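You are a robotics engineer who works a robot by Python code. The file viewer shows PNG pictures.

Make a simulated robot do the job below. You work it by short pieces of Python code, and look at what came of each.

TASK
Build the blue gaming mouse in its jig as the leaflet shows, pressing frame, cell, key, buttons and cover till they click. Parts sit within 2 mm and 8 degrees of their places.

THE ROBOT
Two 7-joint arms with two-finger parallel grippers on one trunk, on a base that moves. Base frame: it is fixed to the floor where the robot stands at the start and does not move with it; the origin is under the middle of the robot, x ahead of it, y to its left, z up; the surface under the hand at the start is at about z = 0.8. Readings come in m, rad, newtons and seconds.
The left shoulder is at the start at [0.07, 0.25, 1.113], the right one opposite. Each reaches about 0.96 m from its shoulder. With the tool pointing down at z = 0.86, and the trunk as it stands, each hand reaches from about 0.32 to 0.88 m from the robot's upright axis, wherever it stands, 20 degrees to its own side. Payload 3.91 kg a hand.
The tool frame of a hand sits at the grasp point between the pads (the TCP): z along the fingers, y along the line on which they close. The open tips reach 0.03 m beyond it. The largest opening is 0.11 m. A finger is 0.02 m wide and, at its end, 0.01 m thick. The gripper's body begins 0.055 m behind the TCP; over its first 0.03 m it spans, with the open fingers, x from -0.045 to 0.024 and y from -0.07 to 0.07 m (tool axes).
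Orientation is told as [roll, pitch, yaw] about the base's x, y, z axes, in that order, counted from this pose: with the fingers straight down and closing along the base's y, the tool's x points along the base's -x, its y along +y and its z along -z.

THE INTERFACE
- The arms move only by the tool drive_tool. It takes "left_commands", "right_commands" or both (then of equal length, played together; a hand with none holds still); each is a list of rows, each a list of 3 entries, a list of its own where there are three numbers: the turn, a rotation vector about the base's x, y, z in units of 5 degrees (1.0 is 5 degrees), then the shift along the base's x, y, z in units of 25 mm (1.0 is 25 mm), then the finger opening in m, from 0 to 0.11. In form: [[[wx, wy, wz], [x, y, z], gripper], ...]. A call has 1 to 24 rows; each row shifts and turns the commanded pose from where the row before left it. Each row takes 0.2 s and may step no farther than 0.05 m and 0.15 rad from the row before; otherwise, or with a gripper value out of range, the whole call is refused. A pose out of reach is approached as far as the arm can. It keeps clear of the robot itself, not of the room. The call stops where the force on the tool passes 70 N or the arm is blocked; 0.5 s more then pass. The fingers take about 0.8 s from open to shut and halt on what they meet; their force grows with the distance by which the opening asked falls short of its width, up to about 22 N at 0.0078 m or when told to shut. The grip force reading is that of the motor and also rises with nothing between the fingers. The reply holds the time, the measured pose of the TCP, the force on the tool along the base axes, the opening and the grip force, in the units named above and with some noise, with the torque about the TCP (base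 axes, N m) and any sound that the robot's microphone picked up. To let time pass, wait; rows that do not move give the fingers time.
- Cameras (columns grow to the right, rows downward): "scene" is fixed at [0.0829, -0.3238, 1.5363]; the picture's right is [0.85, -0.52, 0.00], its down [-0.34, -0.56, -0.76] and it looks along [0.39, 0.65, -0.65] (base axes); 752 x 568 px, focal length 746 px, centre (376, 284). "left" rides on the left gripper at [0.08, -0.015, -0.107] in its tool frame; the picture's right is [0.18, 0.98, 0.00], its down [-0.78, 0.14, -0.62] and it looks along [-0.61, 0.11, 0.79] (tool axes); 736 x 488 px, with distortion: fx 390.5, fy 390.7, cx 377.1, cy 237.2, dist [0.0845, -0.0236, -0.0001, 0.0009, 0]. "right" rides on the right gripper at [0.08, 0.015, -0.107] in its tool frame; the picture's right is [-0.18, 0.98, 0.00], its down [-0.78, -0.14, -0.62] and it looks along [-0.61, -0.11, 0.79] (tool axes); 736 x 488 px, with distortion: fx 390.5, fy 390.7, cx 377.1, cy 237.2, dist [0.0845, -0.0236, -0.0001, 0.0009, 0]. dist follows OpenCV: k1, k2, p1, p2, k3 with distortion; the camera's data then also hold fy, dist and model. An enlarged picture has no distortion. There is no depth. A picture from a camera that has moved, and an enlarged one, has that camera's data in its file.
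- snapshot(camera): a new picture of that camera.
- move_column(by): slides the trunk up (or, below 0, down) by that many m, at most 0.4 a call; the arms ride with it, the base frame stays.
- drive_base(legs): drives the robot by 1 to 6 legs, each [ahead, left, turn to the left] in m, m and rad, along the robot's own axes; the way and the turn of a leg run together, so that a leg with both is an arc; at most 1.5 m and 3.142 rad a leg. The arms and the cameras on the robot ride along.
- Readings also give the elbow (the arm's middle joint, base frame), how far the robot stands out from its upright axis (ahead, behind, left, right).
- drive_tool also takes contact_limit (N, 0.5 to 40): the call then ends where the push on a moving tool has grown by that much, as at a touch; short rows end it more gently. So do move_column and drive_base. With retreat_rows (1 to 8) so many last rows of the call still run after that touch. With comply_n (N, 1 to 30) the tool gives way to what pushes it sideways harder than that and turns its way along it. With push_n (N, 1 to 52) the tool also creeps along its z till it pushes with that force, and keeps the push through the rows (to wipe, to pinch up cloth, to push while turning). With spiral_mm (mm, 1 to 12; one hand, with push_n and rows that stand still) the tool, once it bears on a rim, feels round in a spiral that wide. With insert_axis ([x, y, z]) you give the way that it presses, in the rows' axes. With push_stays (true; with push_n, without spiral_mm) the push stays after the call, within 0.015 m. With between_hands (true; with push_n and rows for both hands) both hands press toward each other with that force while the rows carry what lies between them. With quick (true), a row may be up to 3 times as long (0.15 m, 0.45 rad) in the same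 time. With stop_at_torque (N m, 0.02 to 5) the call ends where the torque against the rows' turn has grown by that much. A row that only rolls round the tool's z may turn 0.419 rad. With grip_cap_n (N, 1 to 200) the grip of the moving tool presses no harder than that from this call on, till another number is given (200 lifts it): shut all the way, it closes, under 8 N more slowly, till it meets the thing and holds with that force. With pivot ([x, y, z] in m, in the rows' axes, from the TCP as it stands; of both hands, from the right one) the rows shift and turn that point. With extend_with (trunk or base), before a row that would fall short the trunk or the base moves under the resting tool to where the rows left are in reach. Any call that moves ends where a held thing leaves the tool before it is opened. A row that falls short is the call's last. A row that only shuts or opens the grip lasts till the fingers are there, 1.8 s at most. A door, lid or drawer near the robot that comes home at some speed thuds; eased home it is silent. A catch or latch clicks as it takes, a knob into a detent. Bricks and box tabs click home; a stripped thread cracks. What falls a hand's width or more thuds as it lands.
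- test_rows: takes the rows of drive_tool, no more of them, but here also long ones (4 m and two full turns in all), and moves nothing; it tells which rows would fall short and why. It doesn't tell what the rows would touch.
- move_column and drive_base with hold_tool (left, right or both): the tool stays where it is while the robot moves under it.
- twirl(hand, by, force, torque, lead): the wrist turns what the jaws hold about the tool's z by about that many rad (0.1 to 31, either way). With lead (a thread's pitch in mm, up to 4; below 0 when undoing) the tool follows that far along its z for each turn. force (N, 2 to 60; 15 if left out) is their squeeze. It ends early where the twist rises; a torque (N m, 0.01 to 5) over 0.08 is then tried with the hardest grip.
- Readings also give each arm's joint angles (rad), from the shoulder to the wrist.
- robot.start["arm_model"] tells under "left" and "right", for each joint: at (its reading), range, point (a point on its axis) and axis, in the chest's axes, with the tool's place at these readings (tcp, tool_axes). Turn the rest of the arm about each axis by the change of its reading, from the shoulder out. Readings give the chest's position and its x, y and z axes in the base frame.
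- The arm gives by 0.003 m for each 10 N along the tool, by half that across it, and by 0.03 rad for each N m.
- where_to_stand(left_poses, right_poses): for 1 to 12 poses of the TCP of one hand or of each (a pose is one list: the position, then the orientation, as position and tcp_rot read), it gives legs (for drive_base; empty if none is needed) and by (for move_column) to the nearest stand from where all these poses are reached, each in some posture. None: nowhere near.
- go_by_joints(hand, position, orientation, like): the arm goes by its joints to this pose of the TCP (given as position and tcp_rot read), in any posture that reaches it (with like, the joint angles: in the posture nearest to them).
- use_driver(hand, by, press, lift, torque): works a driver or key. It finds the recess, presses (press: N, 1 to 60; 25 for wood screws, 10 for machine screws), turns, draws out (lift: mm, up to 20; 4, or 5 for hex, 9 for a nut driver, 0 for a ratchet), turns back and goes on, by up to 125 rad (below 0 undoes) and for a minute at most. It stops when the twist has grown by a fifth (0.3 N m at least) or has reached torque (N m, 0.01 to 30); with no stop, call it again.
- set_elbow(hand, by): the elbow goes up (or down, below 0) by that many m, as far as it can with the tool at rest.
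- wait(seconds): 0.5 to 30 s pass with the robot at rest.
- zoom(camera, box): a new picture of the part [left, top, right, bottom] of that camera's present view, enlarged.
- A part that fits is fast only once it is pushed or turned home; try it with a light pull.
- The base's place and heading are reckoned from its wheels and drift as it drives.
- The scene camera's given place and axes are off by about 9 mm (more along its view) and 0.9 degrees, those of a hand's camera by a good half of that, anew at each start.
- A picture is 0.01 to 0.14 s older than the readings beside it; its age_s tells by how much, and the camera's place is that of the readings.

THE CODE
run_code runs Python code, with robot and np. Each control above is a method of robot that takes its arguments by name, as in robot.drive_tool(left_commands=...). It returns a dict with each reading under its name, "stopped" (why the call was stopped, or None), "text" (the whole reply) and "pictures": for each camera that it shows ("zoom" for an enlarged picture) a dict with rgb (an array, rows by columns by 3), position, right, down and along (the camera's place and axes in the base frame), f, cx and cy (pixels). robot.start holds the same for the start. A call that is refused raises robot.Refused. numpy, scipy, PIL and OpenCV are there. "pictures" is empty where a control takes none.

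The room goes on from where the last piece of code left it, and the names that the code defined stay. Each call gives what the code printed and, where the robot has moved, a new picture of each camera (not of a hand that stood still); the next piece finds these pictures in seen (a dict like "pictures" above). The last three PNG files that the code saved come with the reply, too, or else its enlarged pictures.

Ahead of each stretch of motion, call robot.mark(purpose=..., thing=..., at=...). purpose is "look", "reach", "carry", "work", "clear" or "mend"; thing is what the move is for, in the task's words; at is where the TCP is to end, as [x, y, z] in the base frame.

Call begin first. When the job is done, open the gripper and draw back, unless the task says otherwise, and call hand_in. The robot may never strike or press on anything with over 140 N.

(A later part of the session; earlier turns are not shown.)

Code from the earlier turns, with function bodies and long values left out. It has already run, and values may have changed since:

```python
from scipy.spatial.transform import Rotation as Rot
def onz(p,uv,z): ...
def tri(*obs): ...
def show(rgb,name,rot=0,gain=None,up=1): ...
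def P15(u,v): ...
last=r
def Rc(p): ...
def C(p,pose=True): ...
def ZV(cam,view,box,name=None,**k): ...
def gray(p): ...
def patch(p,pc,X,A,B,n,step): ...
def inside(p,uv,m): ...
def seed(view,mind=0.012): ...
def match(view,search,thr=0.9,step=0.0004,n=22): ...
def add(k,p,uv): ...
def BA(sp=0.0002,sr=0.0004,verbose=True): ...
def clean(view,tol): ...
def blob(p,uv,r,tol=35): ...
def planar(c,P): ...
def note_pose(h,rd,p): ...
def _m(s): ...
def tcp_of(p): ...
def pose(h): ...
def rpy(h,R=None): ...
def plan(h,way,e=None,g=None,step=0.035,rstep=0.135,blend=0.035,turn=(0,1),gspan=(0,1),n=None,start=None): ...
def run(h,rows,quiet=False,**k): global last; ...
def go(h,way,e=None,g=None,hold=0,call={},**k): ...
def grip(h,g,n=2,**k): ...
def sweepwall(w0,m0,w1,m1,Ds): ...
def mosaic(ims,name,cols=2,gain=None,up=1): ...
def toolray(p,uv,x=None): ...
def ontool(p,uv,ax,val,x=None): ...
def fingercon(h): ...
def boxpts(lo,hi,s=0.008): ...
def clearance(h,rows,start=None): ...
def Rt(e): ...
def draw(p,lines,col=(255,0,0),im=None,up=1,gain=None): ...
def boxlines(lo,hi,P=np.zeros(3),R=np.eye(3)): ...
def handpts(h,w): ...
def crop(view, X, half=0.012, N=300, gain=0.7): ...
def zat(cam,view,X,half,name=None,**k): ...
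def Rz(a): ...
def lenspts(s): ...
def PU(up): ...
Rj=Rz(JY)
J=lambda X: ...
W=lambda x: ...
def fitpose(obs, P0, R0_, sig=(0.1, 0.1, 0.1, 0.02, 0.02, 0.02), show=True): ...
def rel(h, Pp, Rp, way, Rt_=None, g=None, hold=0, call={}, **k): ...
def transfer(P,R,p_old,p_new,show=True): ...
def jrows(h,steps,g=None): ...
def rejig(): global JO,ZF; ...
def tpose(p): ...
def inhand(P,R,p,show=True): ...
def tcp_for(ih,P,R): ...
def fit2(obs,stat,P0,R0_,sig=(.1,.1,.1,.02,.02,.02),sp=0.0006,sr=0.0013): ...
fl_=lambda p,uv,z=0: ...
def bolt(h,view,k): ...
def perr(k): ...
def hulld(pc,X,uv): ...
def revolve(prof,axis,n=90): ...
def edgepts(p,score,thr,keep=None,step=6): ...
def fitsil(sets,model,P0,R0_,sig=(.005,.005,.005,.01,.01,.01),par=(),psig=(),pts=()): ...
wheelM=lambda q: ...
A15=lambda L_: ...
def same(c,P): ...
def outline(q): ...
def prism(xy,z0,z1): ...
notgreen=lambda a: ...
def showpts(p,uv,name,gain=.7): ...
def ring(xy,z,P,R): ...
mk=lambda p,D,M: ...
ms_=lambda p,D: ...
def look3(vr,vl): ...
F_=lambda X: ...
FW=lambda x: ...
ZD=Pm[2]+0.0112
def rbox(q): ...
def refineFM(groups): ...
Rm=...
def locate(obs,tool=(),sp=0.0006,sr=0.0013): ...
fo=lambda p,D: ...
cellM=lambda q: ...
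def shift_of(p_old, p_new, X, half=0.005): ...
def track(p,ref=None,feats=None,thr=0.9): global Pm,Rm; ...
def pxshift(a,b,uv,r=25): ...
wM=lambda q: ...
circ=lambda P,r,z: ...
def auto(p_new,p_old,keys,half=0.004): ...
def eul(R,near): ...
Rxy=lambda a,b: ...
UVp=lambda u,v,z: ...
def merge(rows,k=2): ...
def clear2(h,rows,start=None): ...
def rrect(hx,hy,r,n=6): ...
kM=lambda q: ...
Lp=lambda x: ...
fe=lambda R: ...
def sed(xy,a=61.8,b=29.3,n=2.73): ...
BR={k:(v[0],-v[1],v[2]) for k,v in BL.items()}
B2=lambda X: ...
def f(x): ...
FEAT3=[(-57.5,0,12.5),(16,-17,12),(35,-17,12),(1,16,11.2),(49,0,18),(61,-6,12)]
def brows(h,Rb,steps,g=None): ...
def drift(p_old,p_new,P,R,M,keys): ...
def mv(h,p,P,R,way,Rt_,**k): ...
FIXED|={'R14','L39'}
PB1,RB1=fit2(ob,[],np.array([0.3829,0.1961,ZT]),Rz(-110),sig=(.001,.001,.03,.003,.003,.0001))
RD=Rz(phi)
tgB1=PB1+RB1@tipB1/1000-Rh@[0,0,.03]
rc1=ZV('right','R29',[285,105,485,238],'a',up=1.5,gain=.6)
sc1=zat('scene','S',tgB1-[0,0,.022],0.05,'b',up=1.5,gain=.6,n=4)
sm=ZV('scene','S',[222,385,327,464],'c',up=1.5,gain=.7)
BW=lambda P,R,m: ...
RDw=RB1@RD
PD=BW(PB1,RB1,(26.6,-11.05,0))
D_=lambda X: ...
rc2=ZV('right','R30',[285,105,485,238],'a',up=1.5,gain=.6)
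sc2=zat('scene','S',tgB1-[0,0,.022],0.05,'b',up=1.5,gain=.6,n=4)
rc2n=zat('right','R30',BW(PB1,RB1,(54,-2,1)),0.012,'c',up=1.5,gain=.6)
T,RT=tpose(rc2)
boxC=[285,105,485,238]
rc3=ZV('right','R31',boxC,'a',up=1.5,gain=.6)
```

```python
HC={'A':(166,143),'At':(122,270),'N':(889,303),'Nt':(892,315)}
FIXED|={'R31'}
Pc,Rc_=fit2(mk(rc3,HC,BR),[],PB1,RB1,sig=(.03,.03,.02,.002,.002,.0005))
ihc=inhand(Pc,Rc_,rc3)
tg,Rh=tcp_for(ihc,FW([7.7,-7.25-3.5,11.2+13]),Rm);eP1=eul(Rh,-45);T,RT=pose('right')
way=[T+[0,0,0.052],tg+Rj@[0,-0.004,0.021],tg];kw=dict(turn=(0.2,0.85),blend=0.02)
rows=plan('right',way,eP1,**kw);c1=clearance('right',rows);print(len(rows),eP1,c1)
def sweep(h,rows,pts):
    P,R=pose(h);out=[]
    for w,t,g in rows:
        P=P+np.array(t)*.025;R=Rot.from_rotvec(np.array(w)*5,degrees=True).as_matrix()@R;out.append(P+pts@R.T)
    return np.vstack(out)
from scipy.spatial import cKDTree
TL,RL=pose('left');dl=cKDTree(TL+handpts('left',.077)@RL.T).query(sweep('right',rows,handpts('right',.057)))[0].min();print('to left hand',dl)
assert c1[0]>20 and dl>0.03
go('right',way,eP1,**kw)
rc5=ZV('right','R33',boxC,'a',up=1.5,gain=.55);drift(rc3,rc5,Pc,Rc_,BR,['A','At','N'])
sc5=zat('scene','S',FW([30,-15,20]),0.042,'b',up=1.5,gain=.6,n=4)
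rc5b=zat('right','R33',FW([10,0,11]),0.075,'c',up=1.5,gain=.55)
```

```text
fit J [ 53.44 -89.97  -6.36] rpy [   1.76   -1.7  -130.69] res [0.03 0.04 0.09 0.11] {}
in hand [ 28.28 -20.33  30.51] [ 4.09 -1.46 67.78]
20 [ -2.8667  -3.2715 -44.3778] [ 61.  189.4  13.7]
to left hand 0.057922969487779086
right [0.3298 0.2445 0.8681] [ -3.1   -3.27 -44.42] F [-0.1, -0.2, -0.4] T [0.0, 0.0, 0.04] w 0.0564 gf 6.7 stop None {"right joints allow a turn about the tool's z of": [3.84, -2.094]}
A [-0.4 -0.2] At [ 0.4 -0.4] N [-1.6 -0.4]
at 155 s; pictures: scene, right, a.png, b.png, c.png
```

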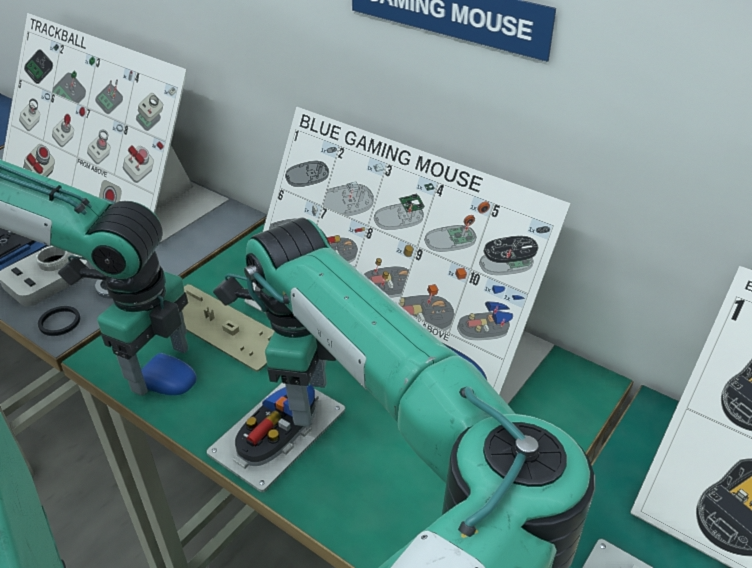

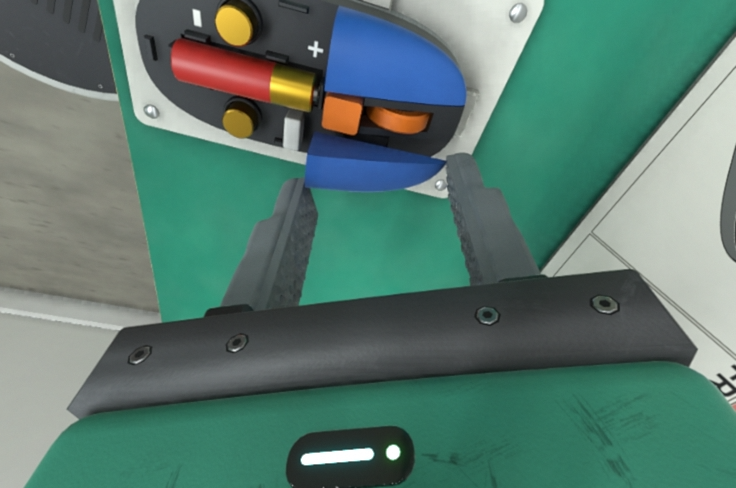

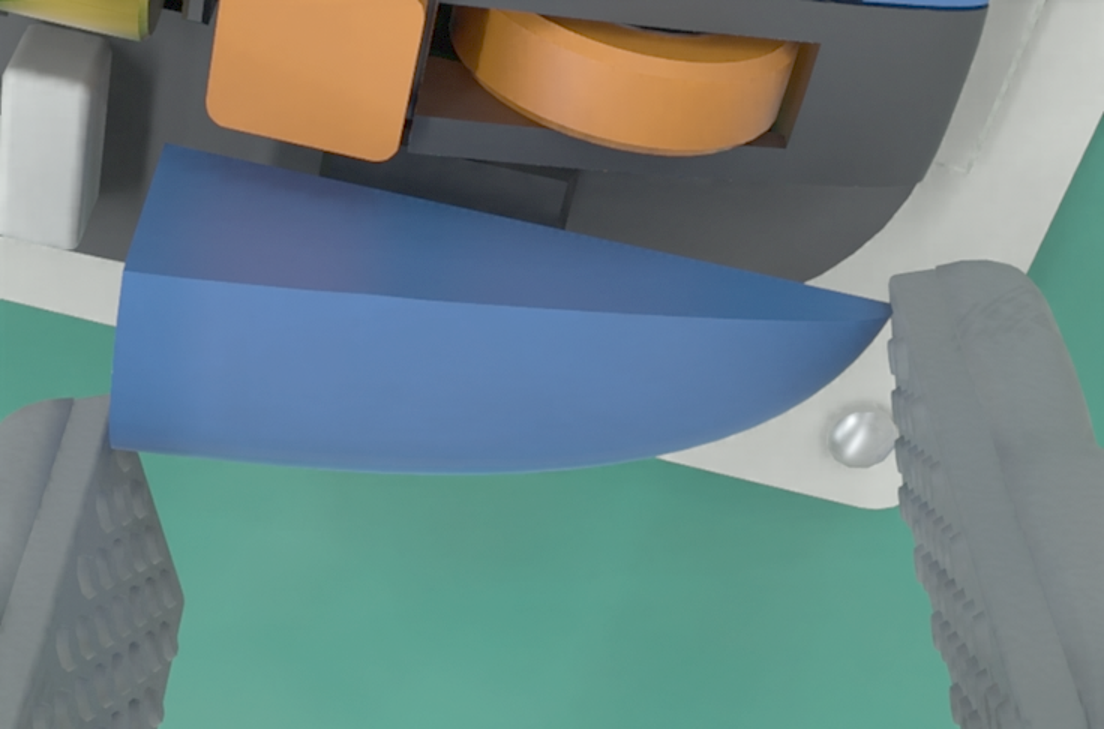

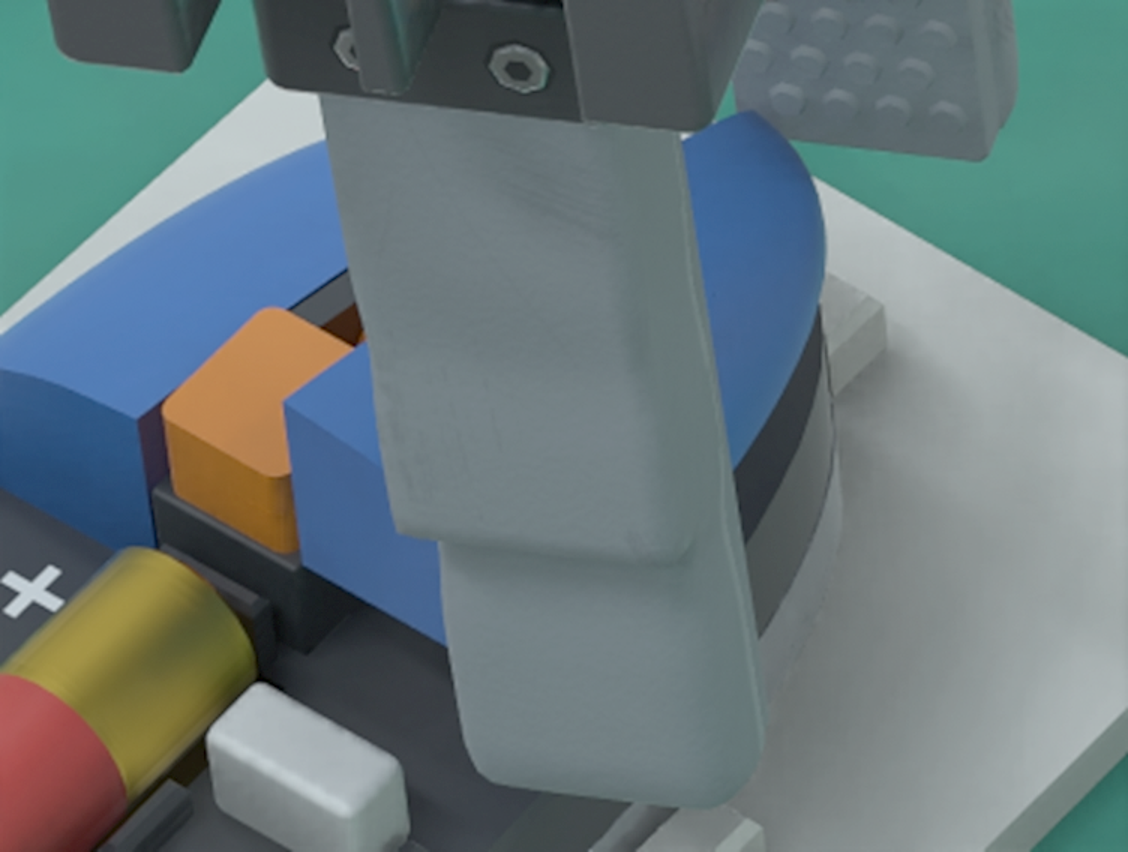

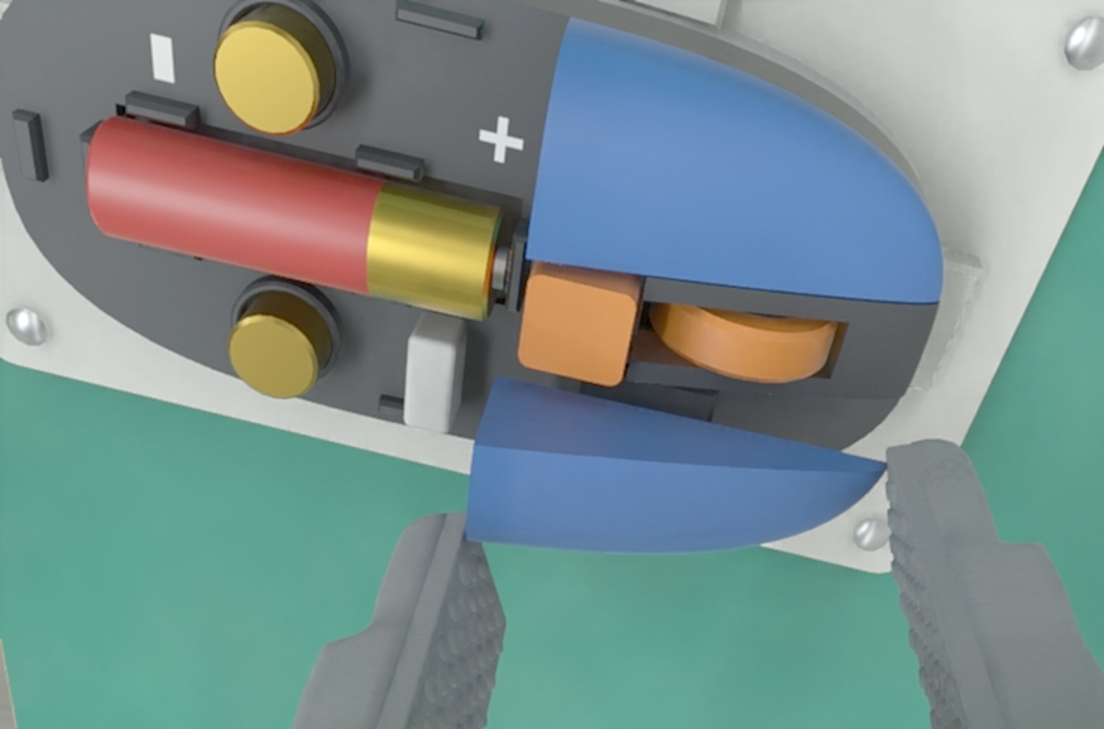

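```python
st=fo(rc5,{'wwL':(821,43),'wwR':(786,148),'railR':(409,153)})+fo(rc5b,{'minus':(162.5,58),'plus':(500.5,139.5),'trFL':(522,198)})
P2,R2=transfer(Pc,Rc_,rc3,rc5)
BR['Nt']=(53.1,0,1.7)
ob=mk(rc5,HC,BR)+mk(sc5,{'A':(302,566),'At':(283,402),'Nt':(753,111)},BR)
P3,R3=fit2(ob,st,P2,R2,sig=(.03,.03,.02,.003,.003,.003));print(F_(P3),fe(R3),'nose',F_(P3+R3@[.0532,0,0]),'B',F_(BW(P3,R3,BR['B'])))
ihc=inhand(P3,R3,rc5);T,RT=tpose(rc5)
for m in[(10,28.2,30),(10,-28.2,30)]: print((T+RT@np.array(m)/1000-P3)@R3*1000)
uu=np.linspace(7.7,61,30);vv=-29.3*(1-(uu/61.5)**2.73)**(1/2.73);bot=np.c_[uu-7.7,np.minimum(vv+7.25,0),0*uu]
Ls=[[BW(P3,R3,BR[k]) for k in('B','A','At')],[BW(P3,R3,m) for m in bot]]+[[BW(T,RT,(x,29.3,30)) for x in(-9.8,9.8)]]
show(draw(sc5,Ls,up=1.5,gain=.6),'a')
```

```text
carried J [-10.74 -10.36  30.27] rpy [-0.12  0.17  2.19]
fit J [-11.61 -10.15  32.37] rpy [-0.4   0.89  1.83] res [0.21 0.02 0.16 0.08 0.08 0.14 0.25 0.21 0.03 0.1  0.08 0.13 0.17] {'R33': array([-0.5, -0.8,  0.1, -0.8,  0.6, -0.4])}
[  5.44 -10.1   25.97] [-0.38  0.93 -0.42] nose [ 58.63 -10.49  25.1 ] B [  5.28 -32.2   26.11]
in hand [ 28.85 -20.23  29.18] [ 3.85 -0.75 67.5 ]
[51.9436  1.0094 -1.5669]
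[ -0.1605 -20.4755   0.5602]
at 155 s; pictures: a.png
```

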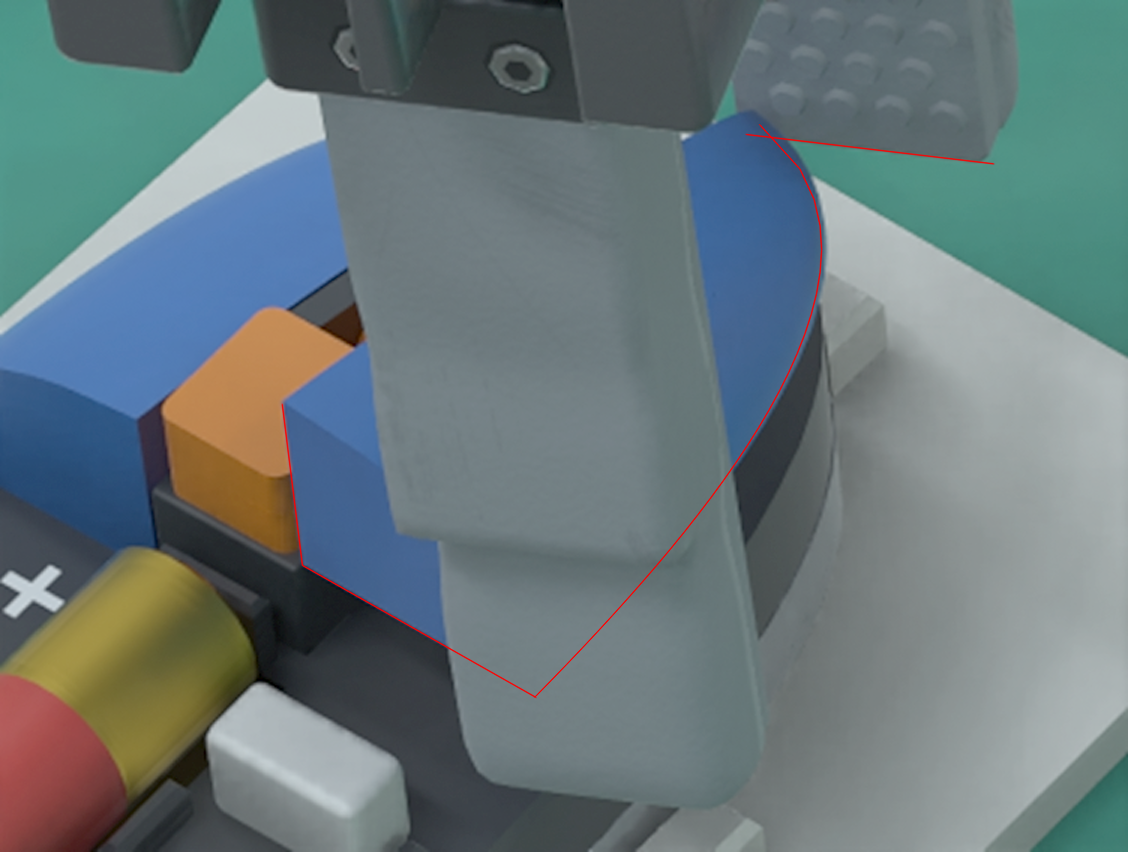

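```python
mv('right',rc5,P3,R3,[FW([7.7,-8.0,15.0])],Rm@Rxy(0,-1.5),step=0.005)
boxC2=[275,70,495,216]
rc6=ZV('right','R34',boxC2,'a',up=1.5,gain=.55)
sc6=zat('scene','S',FW([30,-15,20]),0.042,'b',up=1.5,gain=.6,n=4)
rc6b=zat('right','R34',FW([10,0,11]),0.075,'c',up=1.5,gain=.55)
```

```text
right [0.3293 0.2453 0.8597] [ -0.6   -3.78 -44.12] F [0.5, 0.1, -0.5] T [0.01, 0.02, 0.04] w 0.0564 gf 6.8 stop None {"right joints allow a turn about the tool's z of": [3.84, -2.269]}
at 156 s; pictures: scene, right, a.png, b.png, c.png
```

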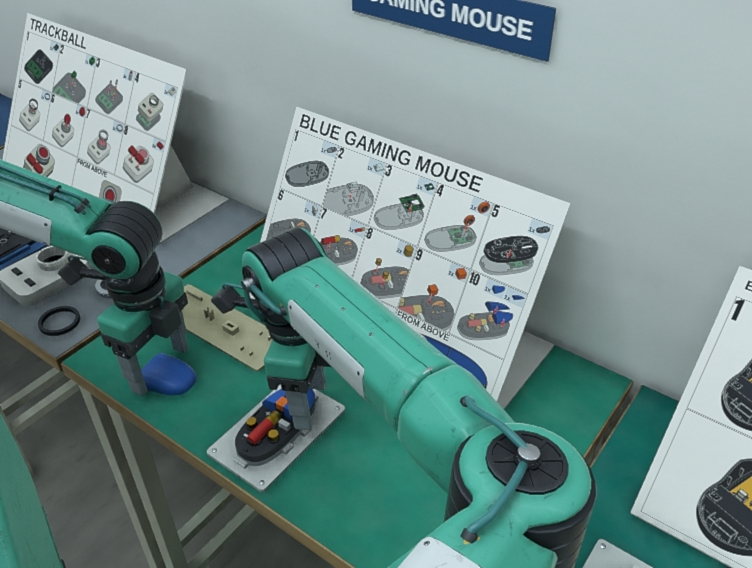

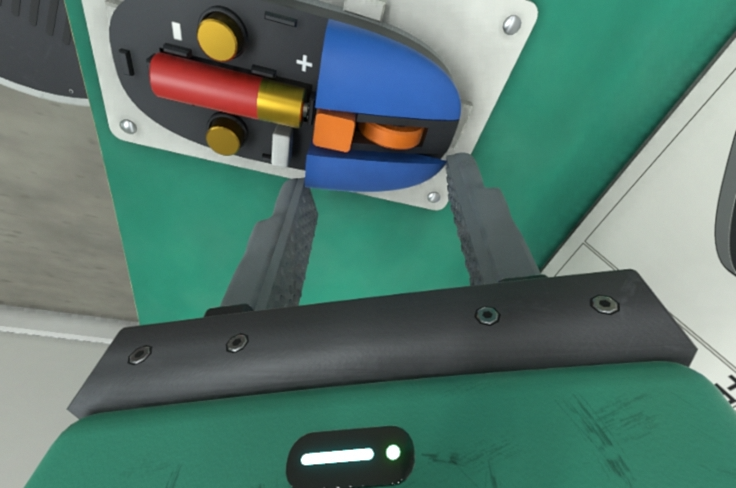

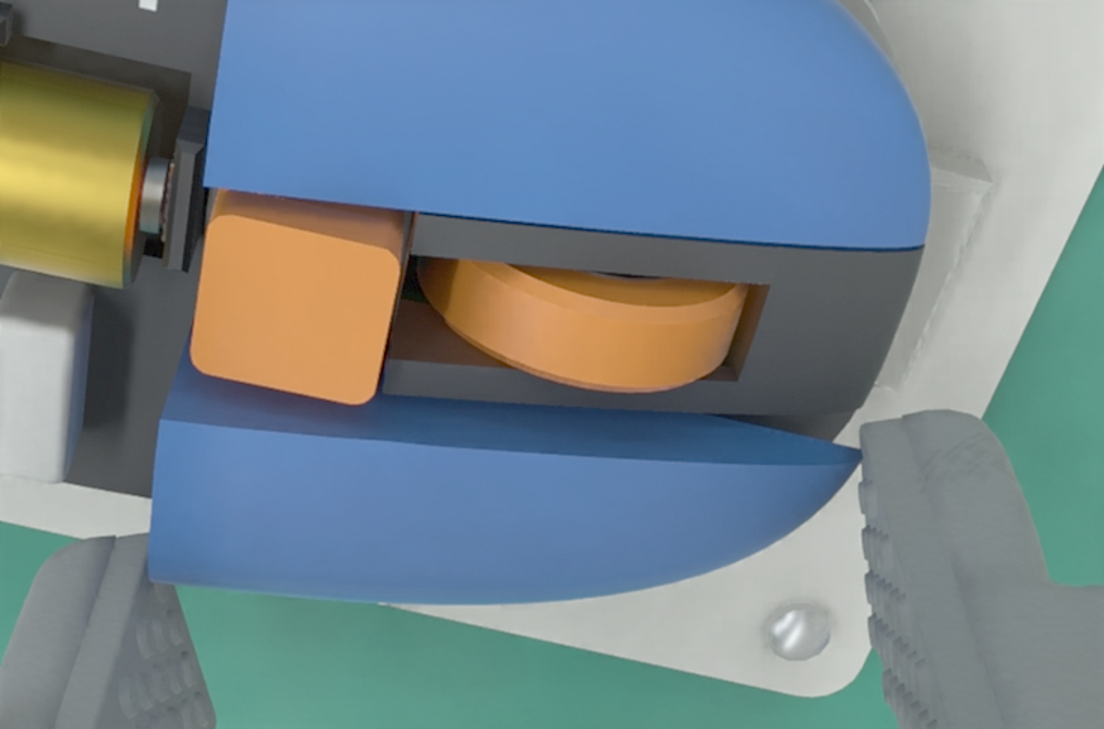

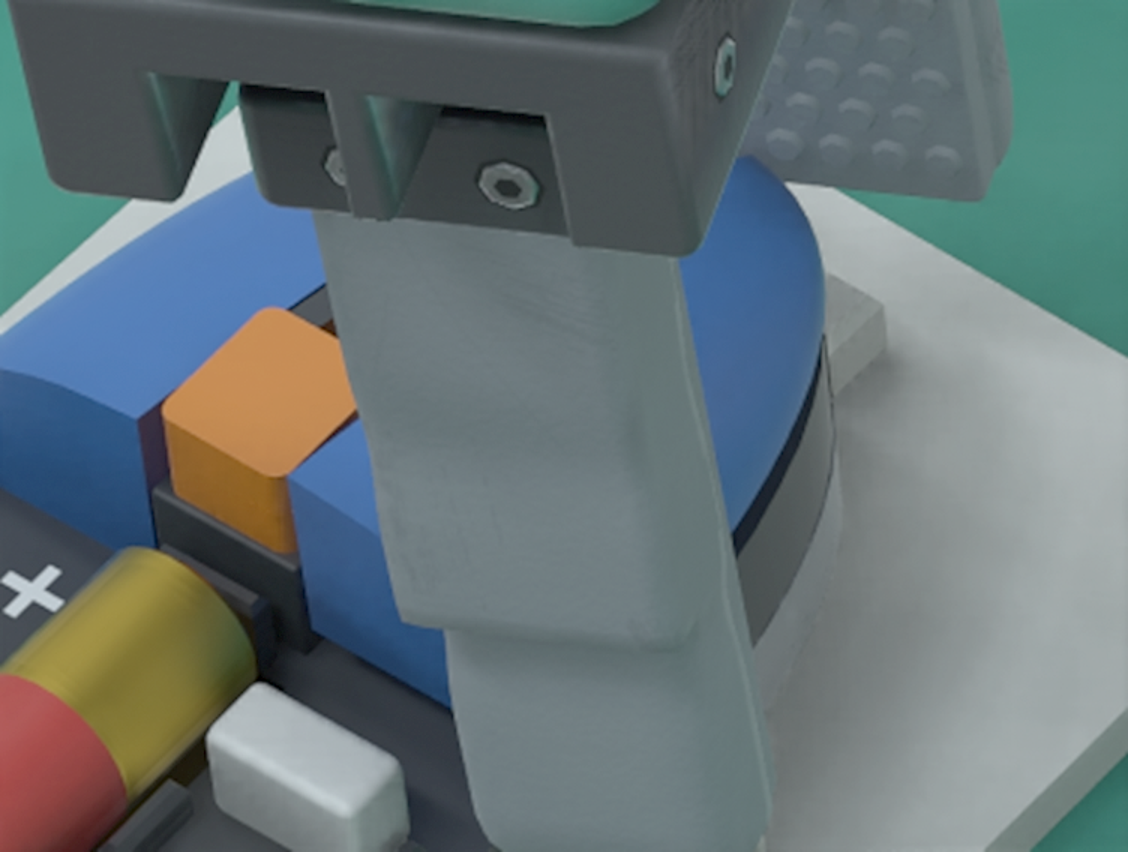

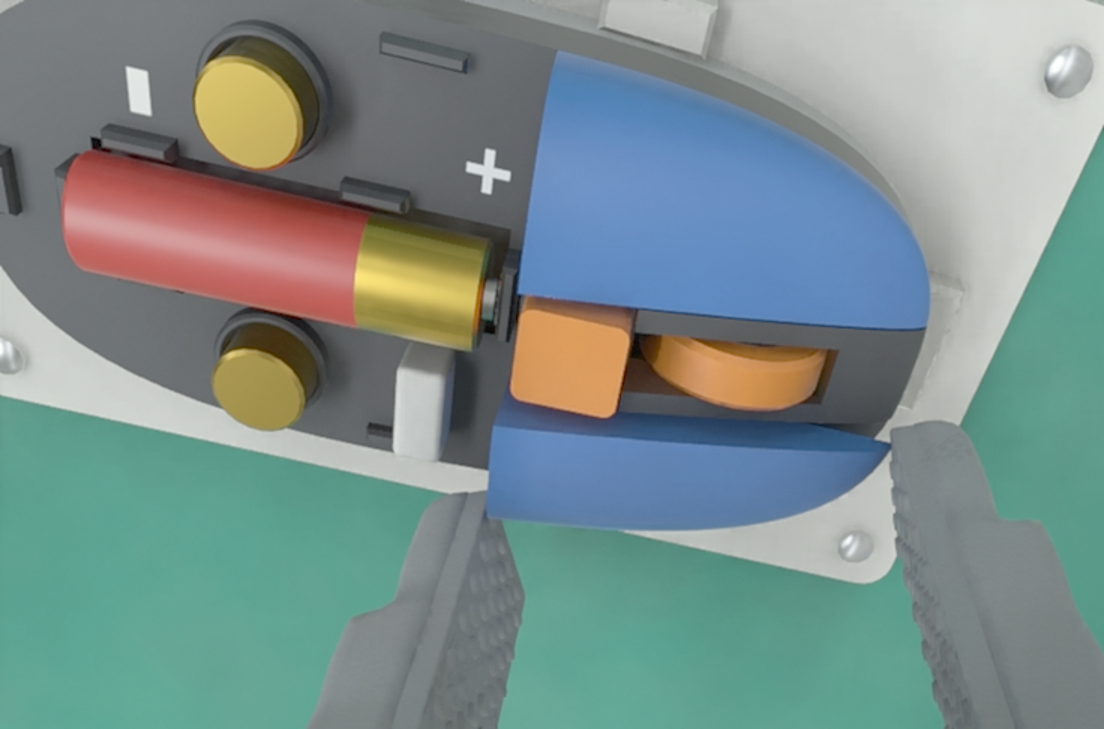

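```python
st=fo(rc6,{'wwL':(769,285),'wwR':(736,381),'railR':(383,393),'trFL':(190,73)})+fo(rc6b,{'minus':(138.5,91.5),'plus':(488,171)})
P2,R2=transfer(P3,R3,rc5,rc6)
ob=mk(rc6,{'At':(160,419),'N':(859,449),'Nt':(862,459)},BR)+mk(sc6,{'A':(311,629),'At':(287,477),'Nt':(749,156)},BR)
P4,R4=fit2(ob,st,P2,R2,sig=(.004,.004,.004,.003,.003,.003));print(F_(P4),fe(R4),'nose',F_(P4+R4@[.0532,0,0]))
inhand(P4,R4,rc6)
print('left At',F_(tri((C(rc6),P15(203,186)),(C(sc6),P15(138,418)))[0]),'left Nt',F_(onz(C(rc6),P15(924,246),ZD+.0017)))
```

```text
carried J [-9.93 -8.73 21.97] rpy [ 0.12 -1.64  2.32]
fit J [-9.76 -8.13 22.02] rpy [ 0.11 -1.54  2.39] res [0.17 0.15 0.11 0.01 0.06 0.33 0.13 0.1  0.1  0.15 0.07 0.05] {'R34': array([ 0.5,  0.4, -0.3,  0.4, -0.3, -0.2])}
[ 7.36 -8.15 15.62] [ 0.13 -1.49  0.14] nose [60.54 -8.02 17.  ]
in hand [ 28.94 -20.35  29.05] [ 3.8  -0.64 67.55]
left At [ 7.76  7.31 28.69] left Nt [60.78  7.44 12.83]
at 156 s; pictures: none, as the robot has not moved
```

```python
run('right',brows('right',Rm,[(0.4,0.75,-1.2),(0,0,-0.9),(0,0,-0.8),(0,0,-0.7),(0,0,-0.7)]),contact_limit=2)
rc7=ZV('right','R35',boxC2,'a',up=1.5,gain=.55)
sc7=zat('scene','S',FW([30,-15,20]),0.042,'b',up=1.5,gain=.6,n=4)
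rc7n=zat('right','R35',FW([60,-7,12]),0.012,'c',up=1.5,gain=.55)
```

```text
right [0.3306 0.2466 0.8574] [ -0.47  -3.77 -44.13] F [-0.4, 0.1, 0.6] T [0.0, -0.01, 0.03] w 0.0564 gf 6.3 stop stopped in row 5 (right hand): the force on the tool changed by as much as was asked; the commanded pose now lies on the row's line, as far along as the tool got {"right joints allow a turn about the tool's z of": [3.84, -2.269], 'stopped in row 5 (right hand)': "the force on the tool changed by as much as was asked; the commanded pose now lies on the row's line, as far along as the tool got"}
at 158 s; pictures: scene, a.png, b.png, c.png
```

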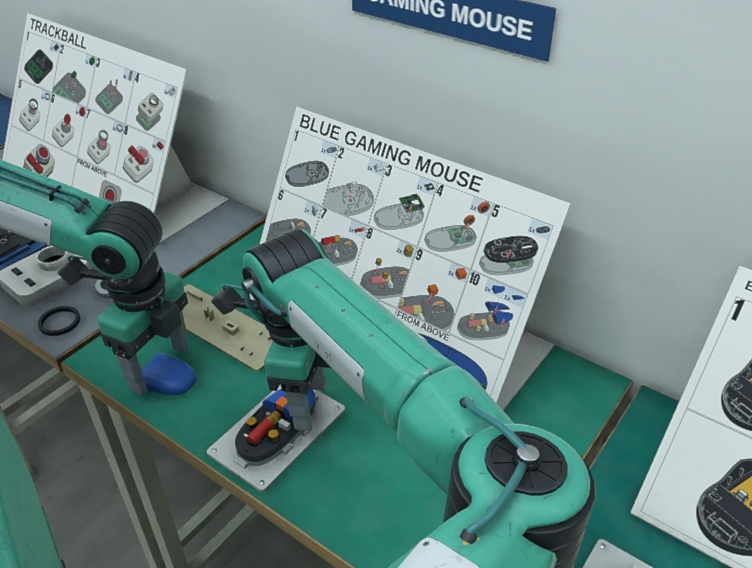

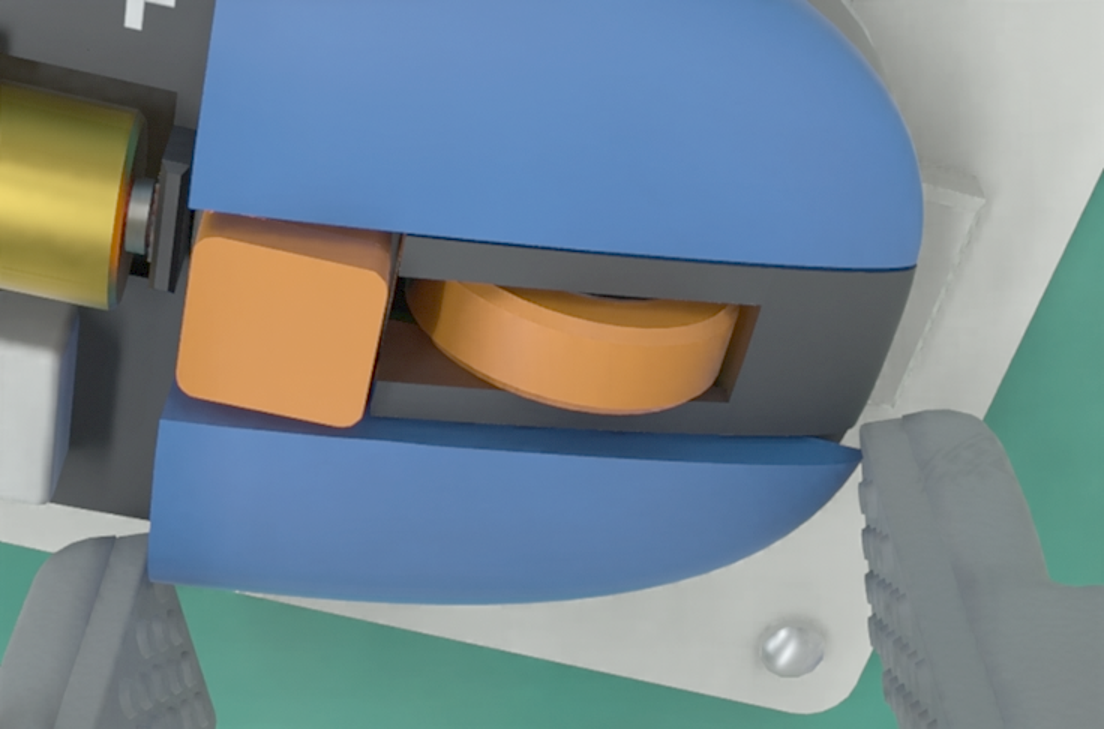

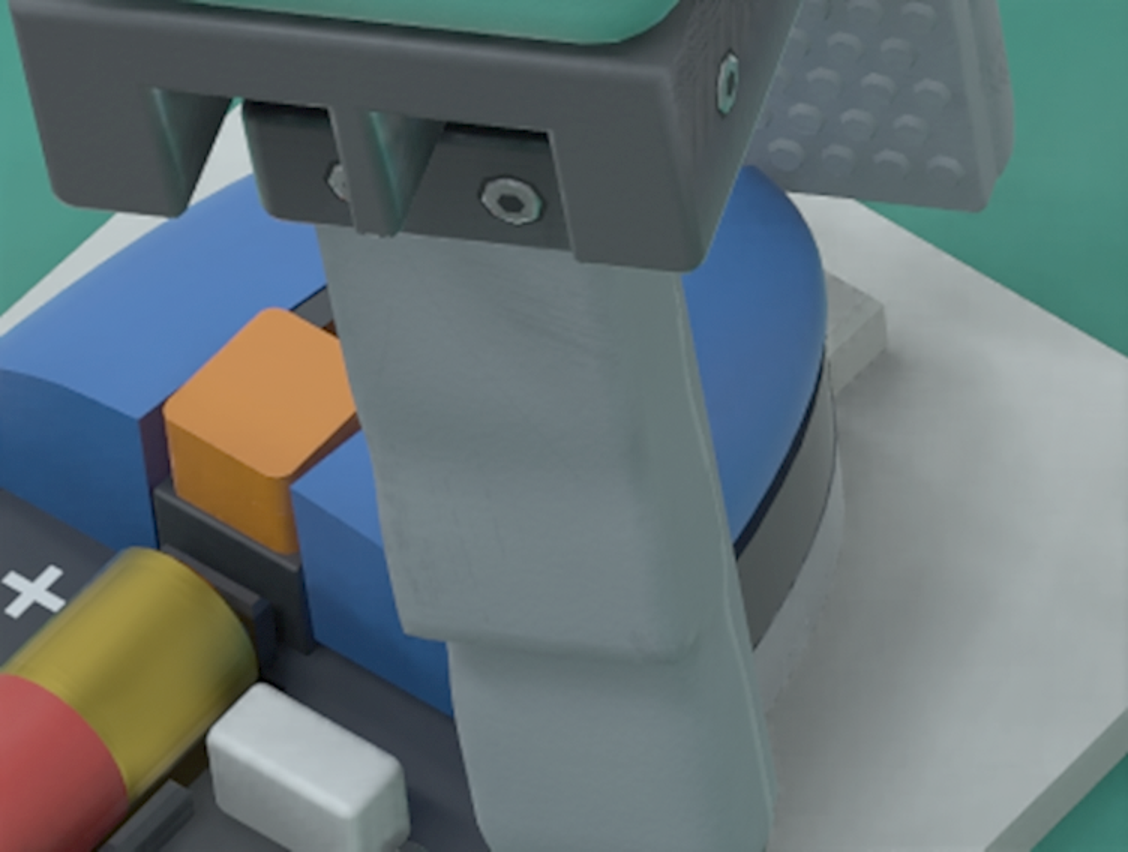

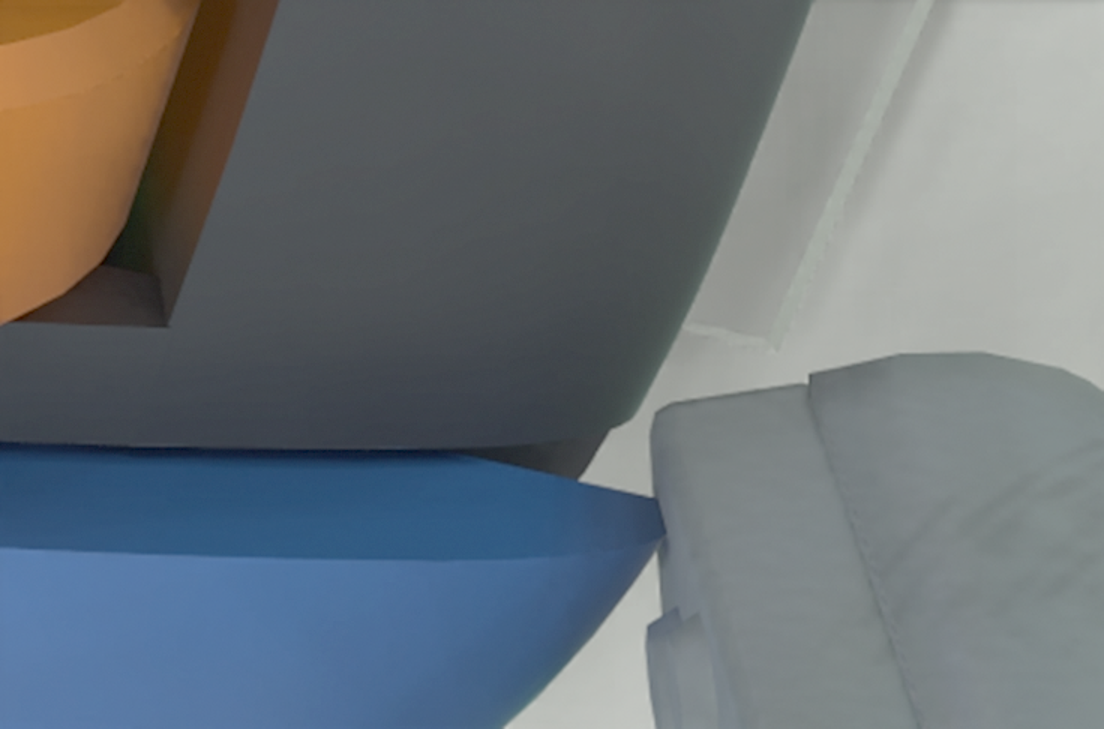

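```python
print('mouse shift px',pxshift(sc6,sc7,P15(275,312),14),pxshift(sc6,sc7,P15(260,690),14))
rc7b=zat('right','R35',FW([10,0,11]),0.075,None)
KC={'minus':(138.5,91.5),'plus':(488,171)}
st=fo(rc7,{'wwL':(760,306),'wwR':(726,402),'railR':(369,415),'trFL':(176,94)})+auto(rc7b,rc6b,KC)
P2,R2=transfer(P4,R4,rc6,rc7)
HC2={'At':(160,419),'N':(859,449),'Nt':(862,459)}
SC6={'A':(311,629),'At':(287,477),'Nt':(749,156)}
SC7={'A':(314,640),'At':(290,488),'Nt':(751,166)}
ob=mk(rc7,HC2,BR)+mk(sc7,SC7,BR)
P5,R5=fit2(ob,st,P2,R2,sig=(.004,.004,.004,.003,.003,.003));print(F_(P5),fe(R5),'nose',F_(P5+R5@[.0532,0,0]))
T,RT=tpose(rc7)
for m in[(10,28.2,30),(10,-28.2,30),(10,-38,29),(-10,-28.2,30)]: print(F_(BW(T,RT,m)))
```

```text
mouse shift px [1.4 0.4] [0.6 0.4]
carried J [-8.28 -7.86 19.81] rpy [ 0.14 -1.65  2.36]
fit J [-9.01 -7.48 19.66] rpy [ 0.11 -1.61  2.45] res [0.11 0.13 0.11 0.04 0.08 0.27 0.13 0.13 0.18 0.12 0.01 0.03] {'R35': array([ 0.8, -0.2, -1.4, -0.6, -0.4, -0.5])}
[ 8.12 -7.53 13.25] [ 0.14 -1.57  0.19] nose [61.3  -7.35 14.7 ]
[60.18 -6.31 13.25]
[  8.09 -27.91  13.79]
[ -0.98 -31.6   14.88]
[ 15.74 -46.34  15.07]
at 158 s; pictures: 1433_zoom.png, 1434_zoom.png, 1435_zoom.png
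```

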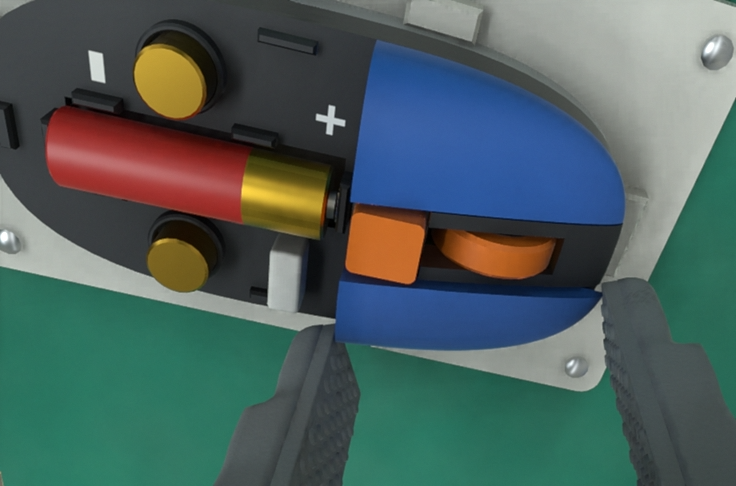

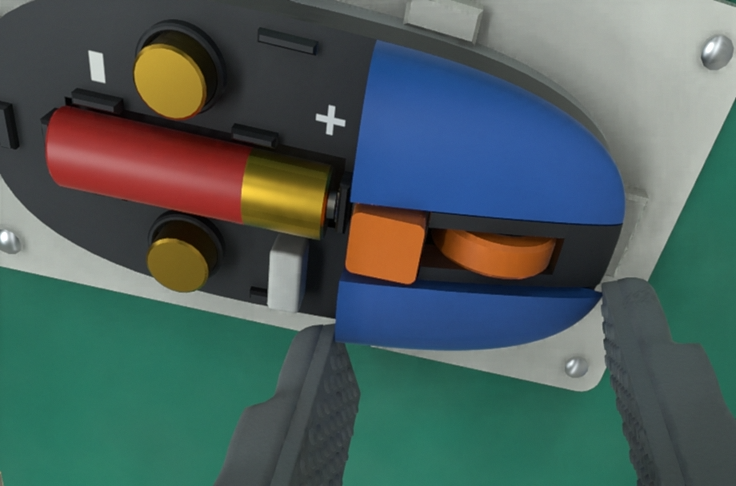

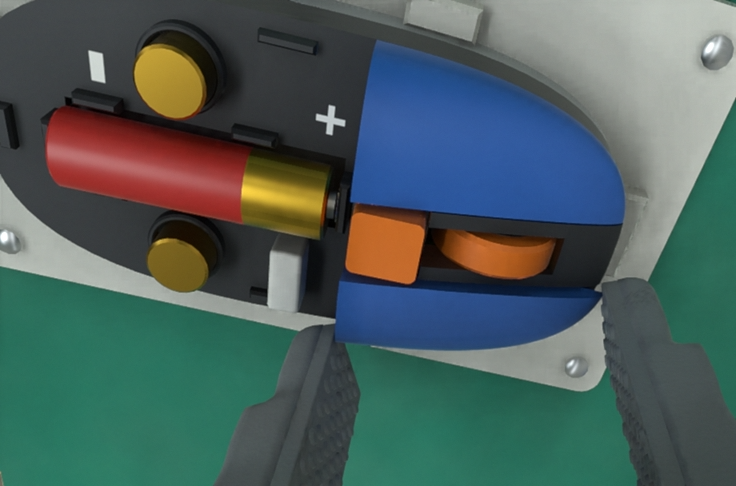

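```python
piv=BW(T,RT,(10,28.2,30))-T
run('right',brows('right',Rm,[(-0.2,0.1,0.1,0,-0.6,-0.1),(-0.05,0,0,0,-0.55,0),(0,0,0,0,-0.5,0)]),pivot=[float(v) for v in piv],contact_limit=2)
rc8=ZV('right','R36',boxC2,'a',up=1.5,gain=.55)
sc8=zat('scene','S',FW([30,-15,20]),0.042,'b',up=1.5,gain=.6,n=4)
```

```text
right [0.3288 0.2479 0.8568] [  0.43  -4.39 -44.2 ] F [-0.7, -0.1, 0.7] T [-0.03, 0.0, -0.04] w 0.0564 gf 6.6 stop stopped in row 3 (right hand): the force on the tool changed by as much as was asked; the commanded pose now lies on the row's line, as far along as the tool got {"right joints allow a turn about the tool's z of": [3.84, -2.269], 'stopped in row 3 (right hand)': "the force on the tool changed by as much as was asked; the commanded pose now lies on the row's line, as far along as the tool got"}
at 159 s; pictures: scene, a.png, b.png
```

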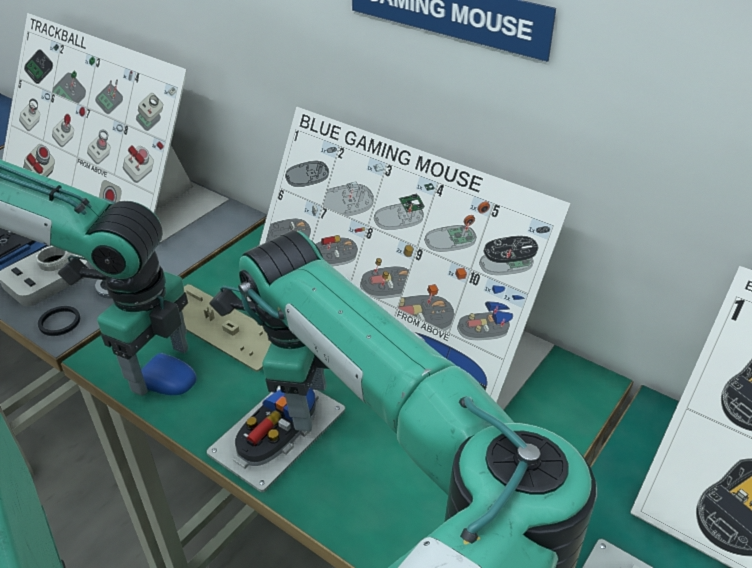

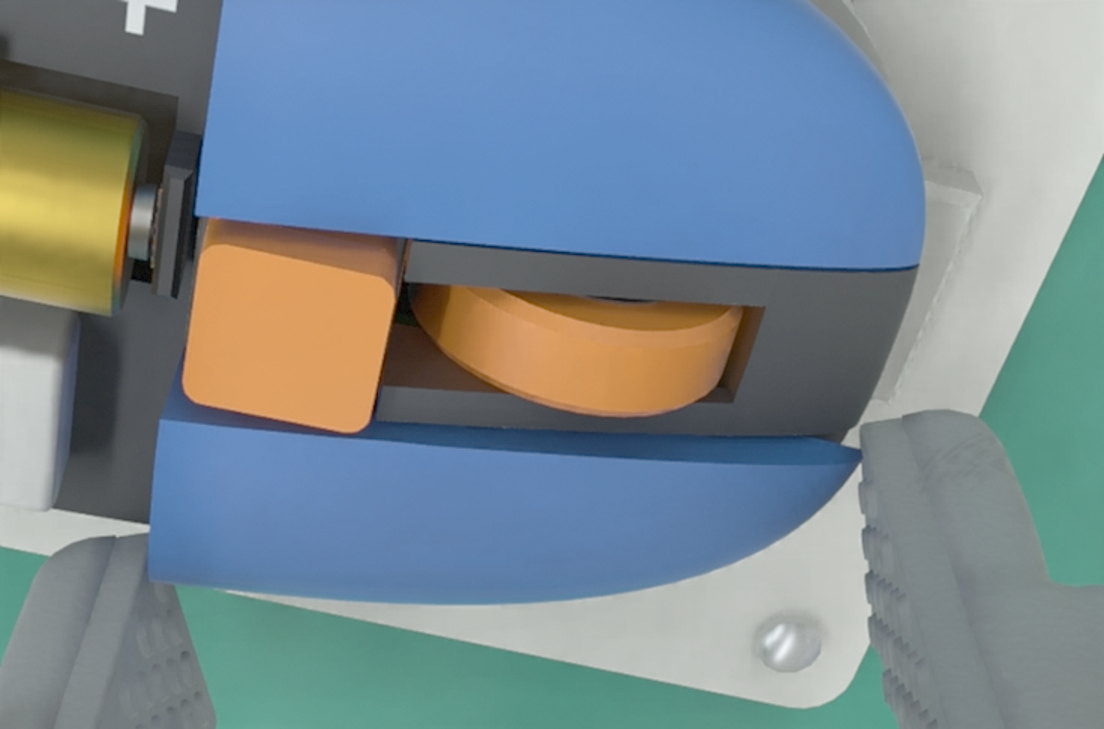

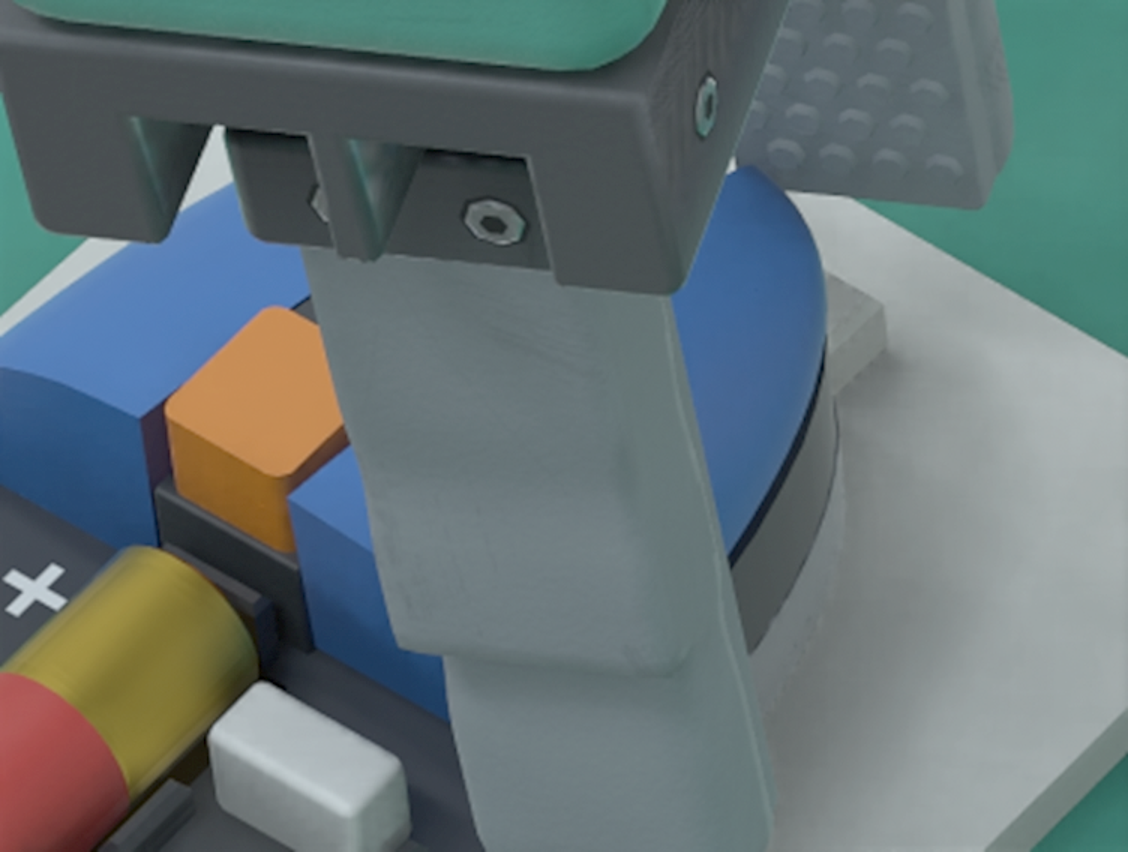

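```python
grip('right',0.062,1)
rc9=ZV('right','R37',boxC2,'a',up=1.5,gain=.55)
sc9=zat('scene','S',FW([30,-15,20]),0.042,'b',up=1.5,gain=.6,n=4)
rc9b=zat('right','R37',FW([10,0,11]),0.075,'c',up=1.5,gain=.55)
```

```text
right [0.3283 0.2478 0.8569] [  0.35  -4.39 -44.2 ] F [0.9, 0.6, 0.1] T [0.01, -0.04, -0.01] w 0.0626 gf 0.0 stop None {'left_mean force': [0.14, 0.23, 0.19], 'right_mean force': [0.37, 0.29, -0.25], "right joints allow a turn about the tool's z of": [3.84, -2.269]}
at 160 s; pictures: scene, right, a.png, b.png, c.png
```

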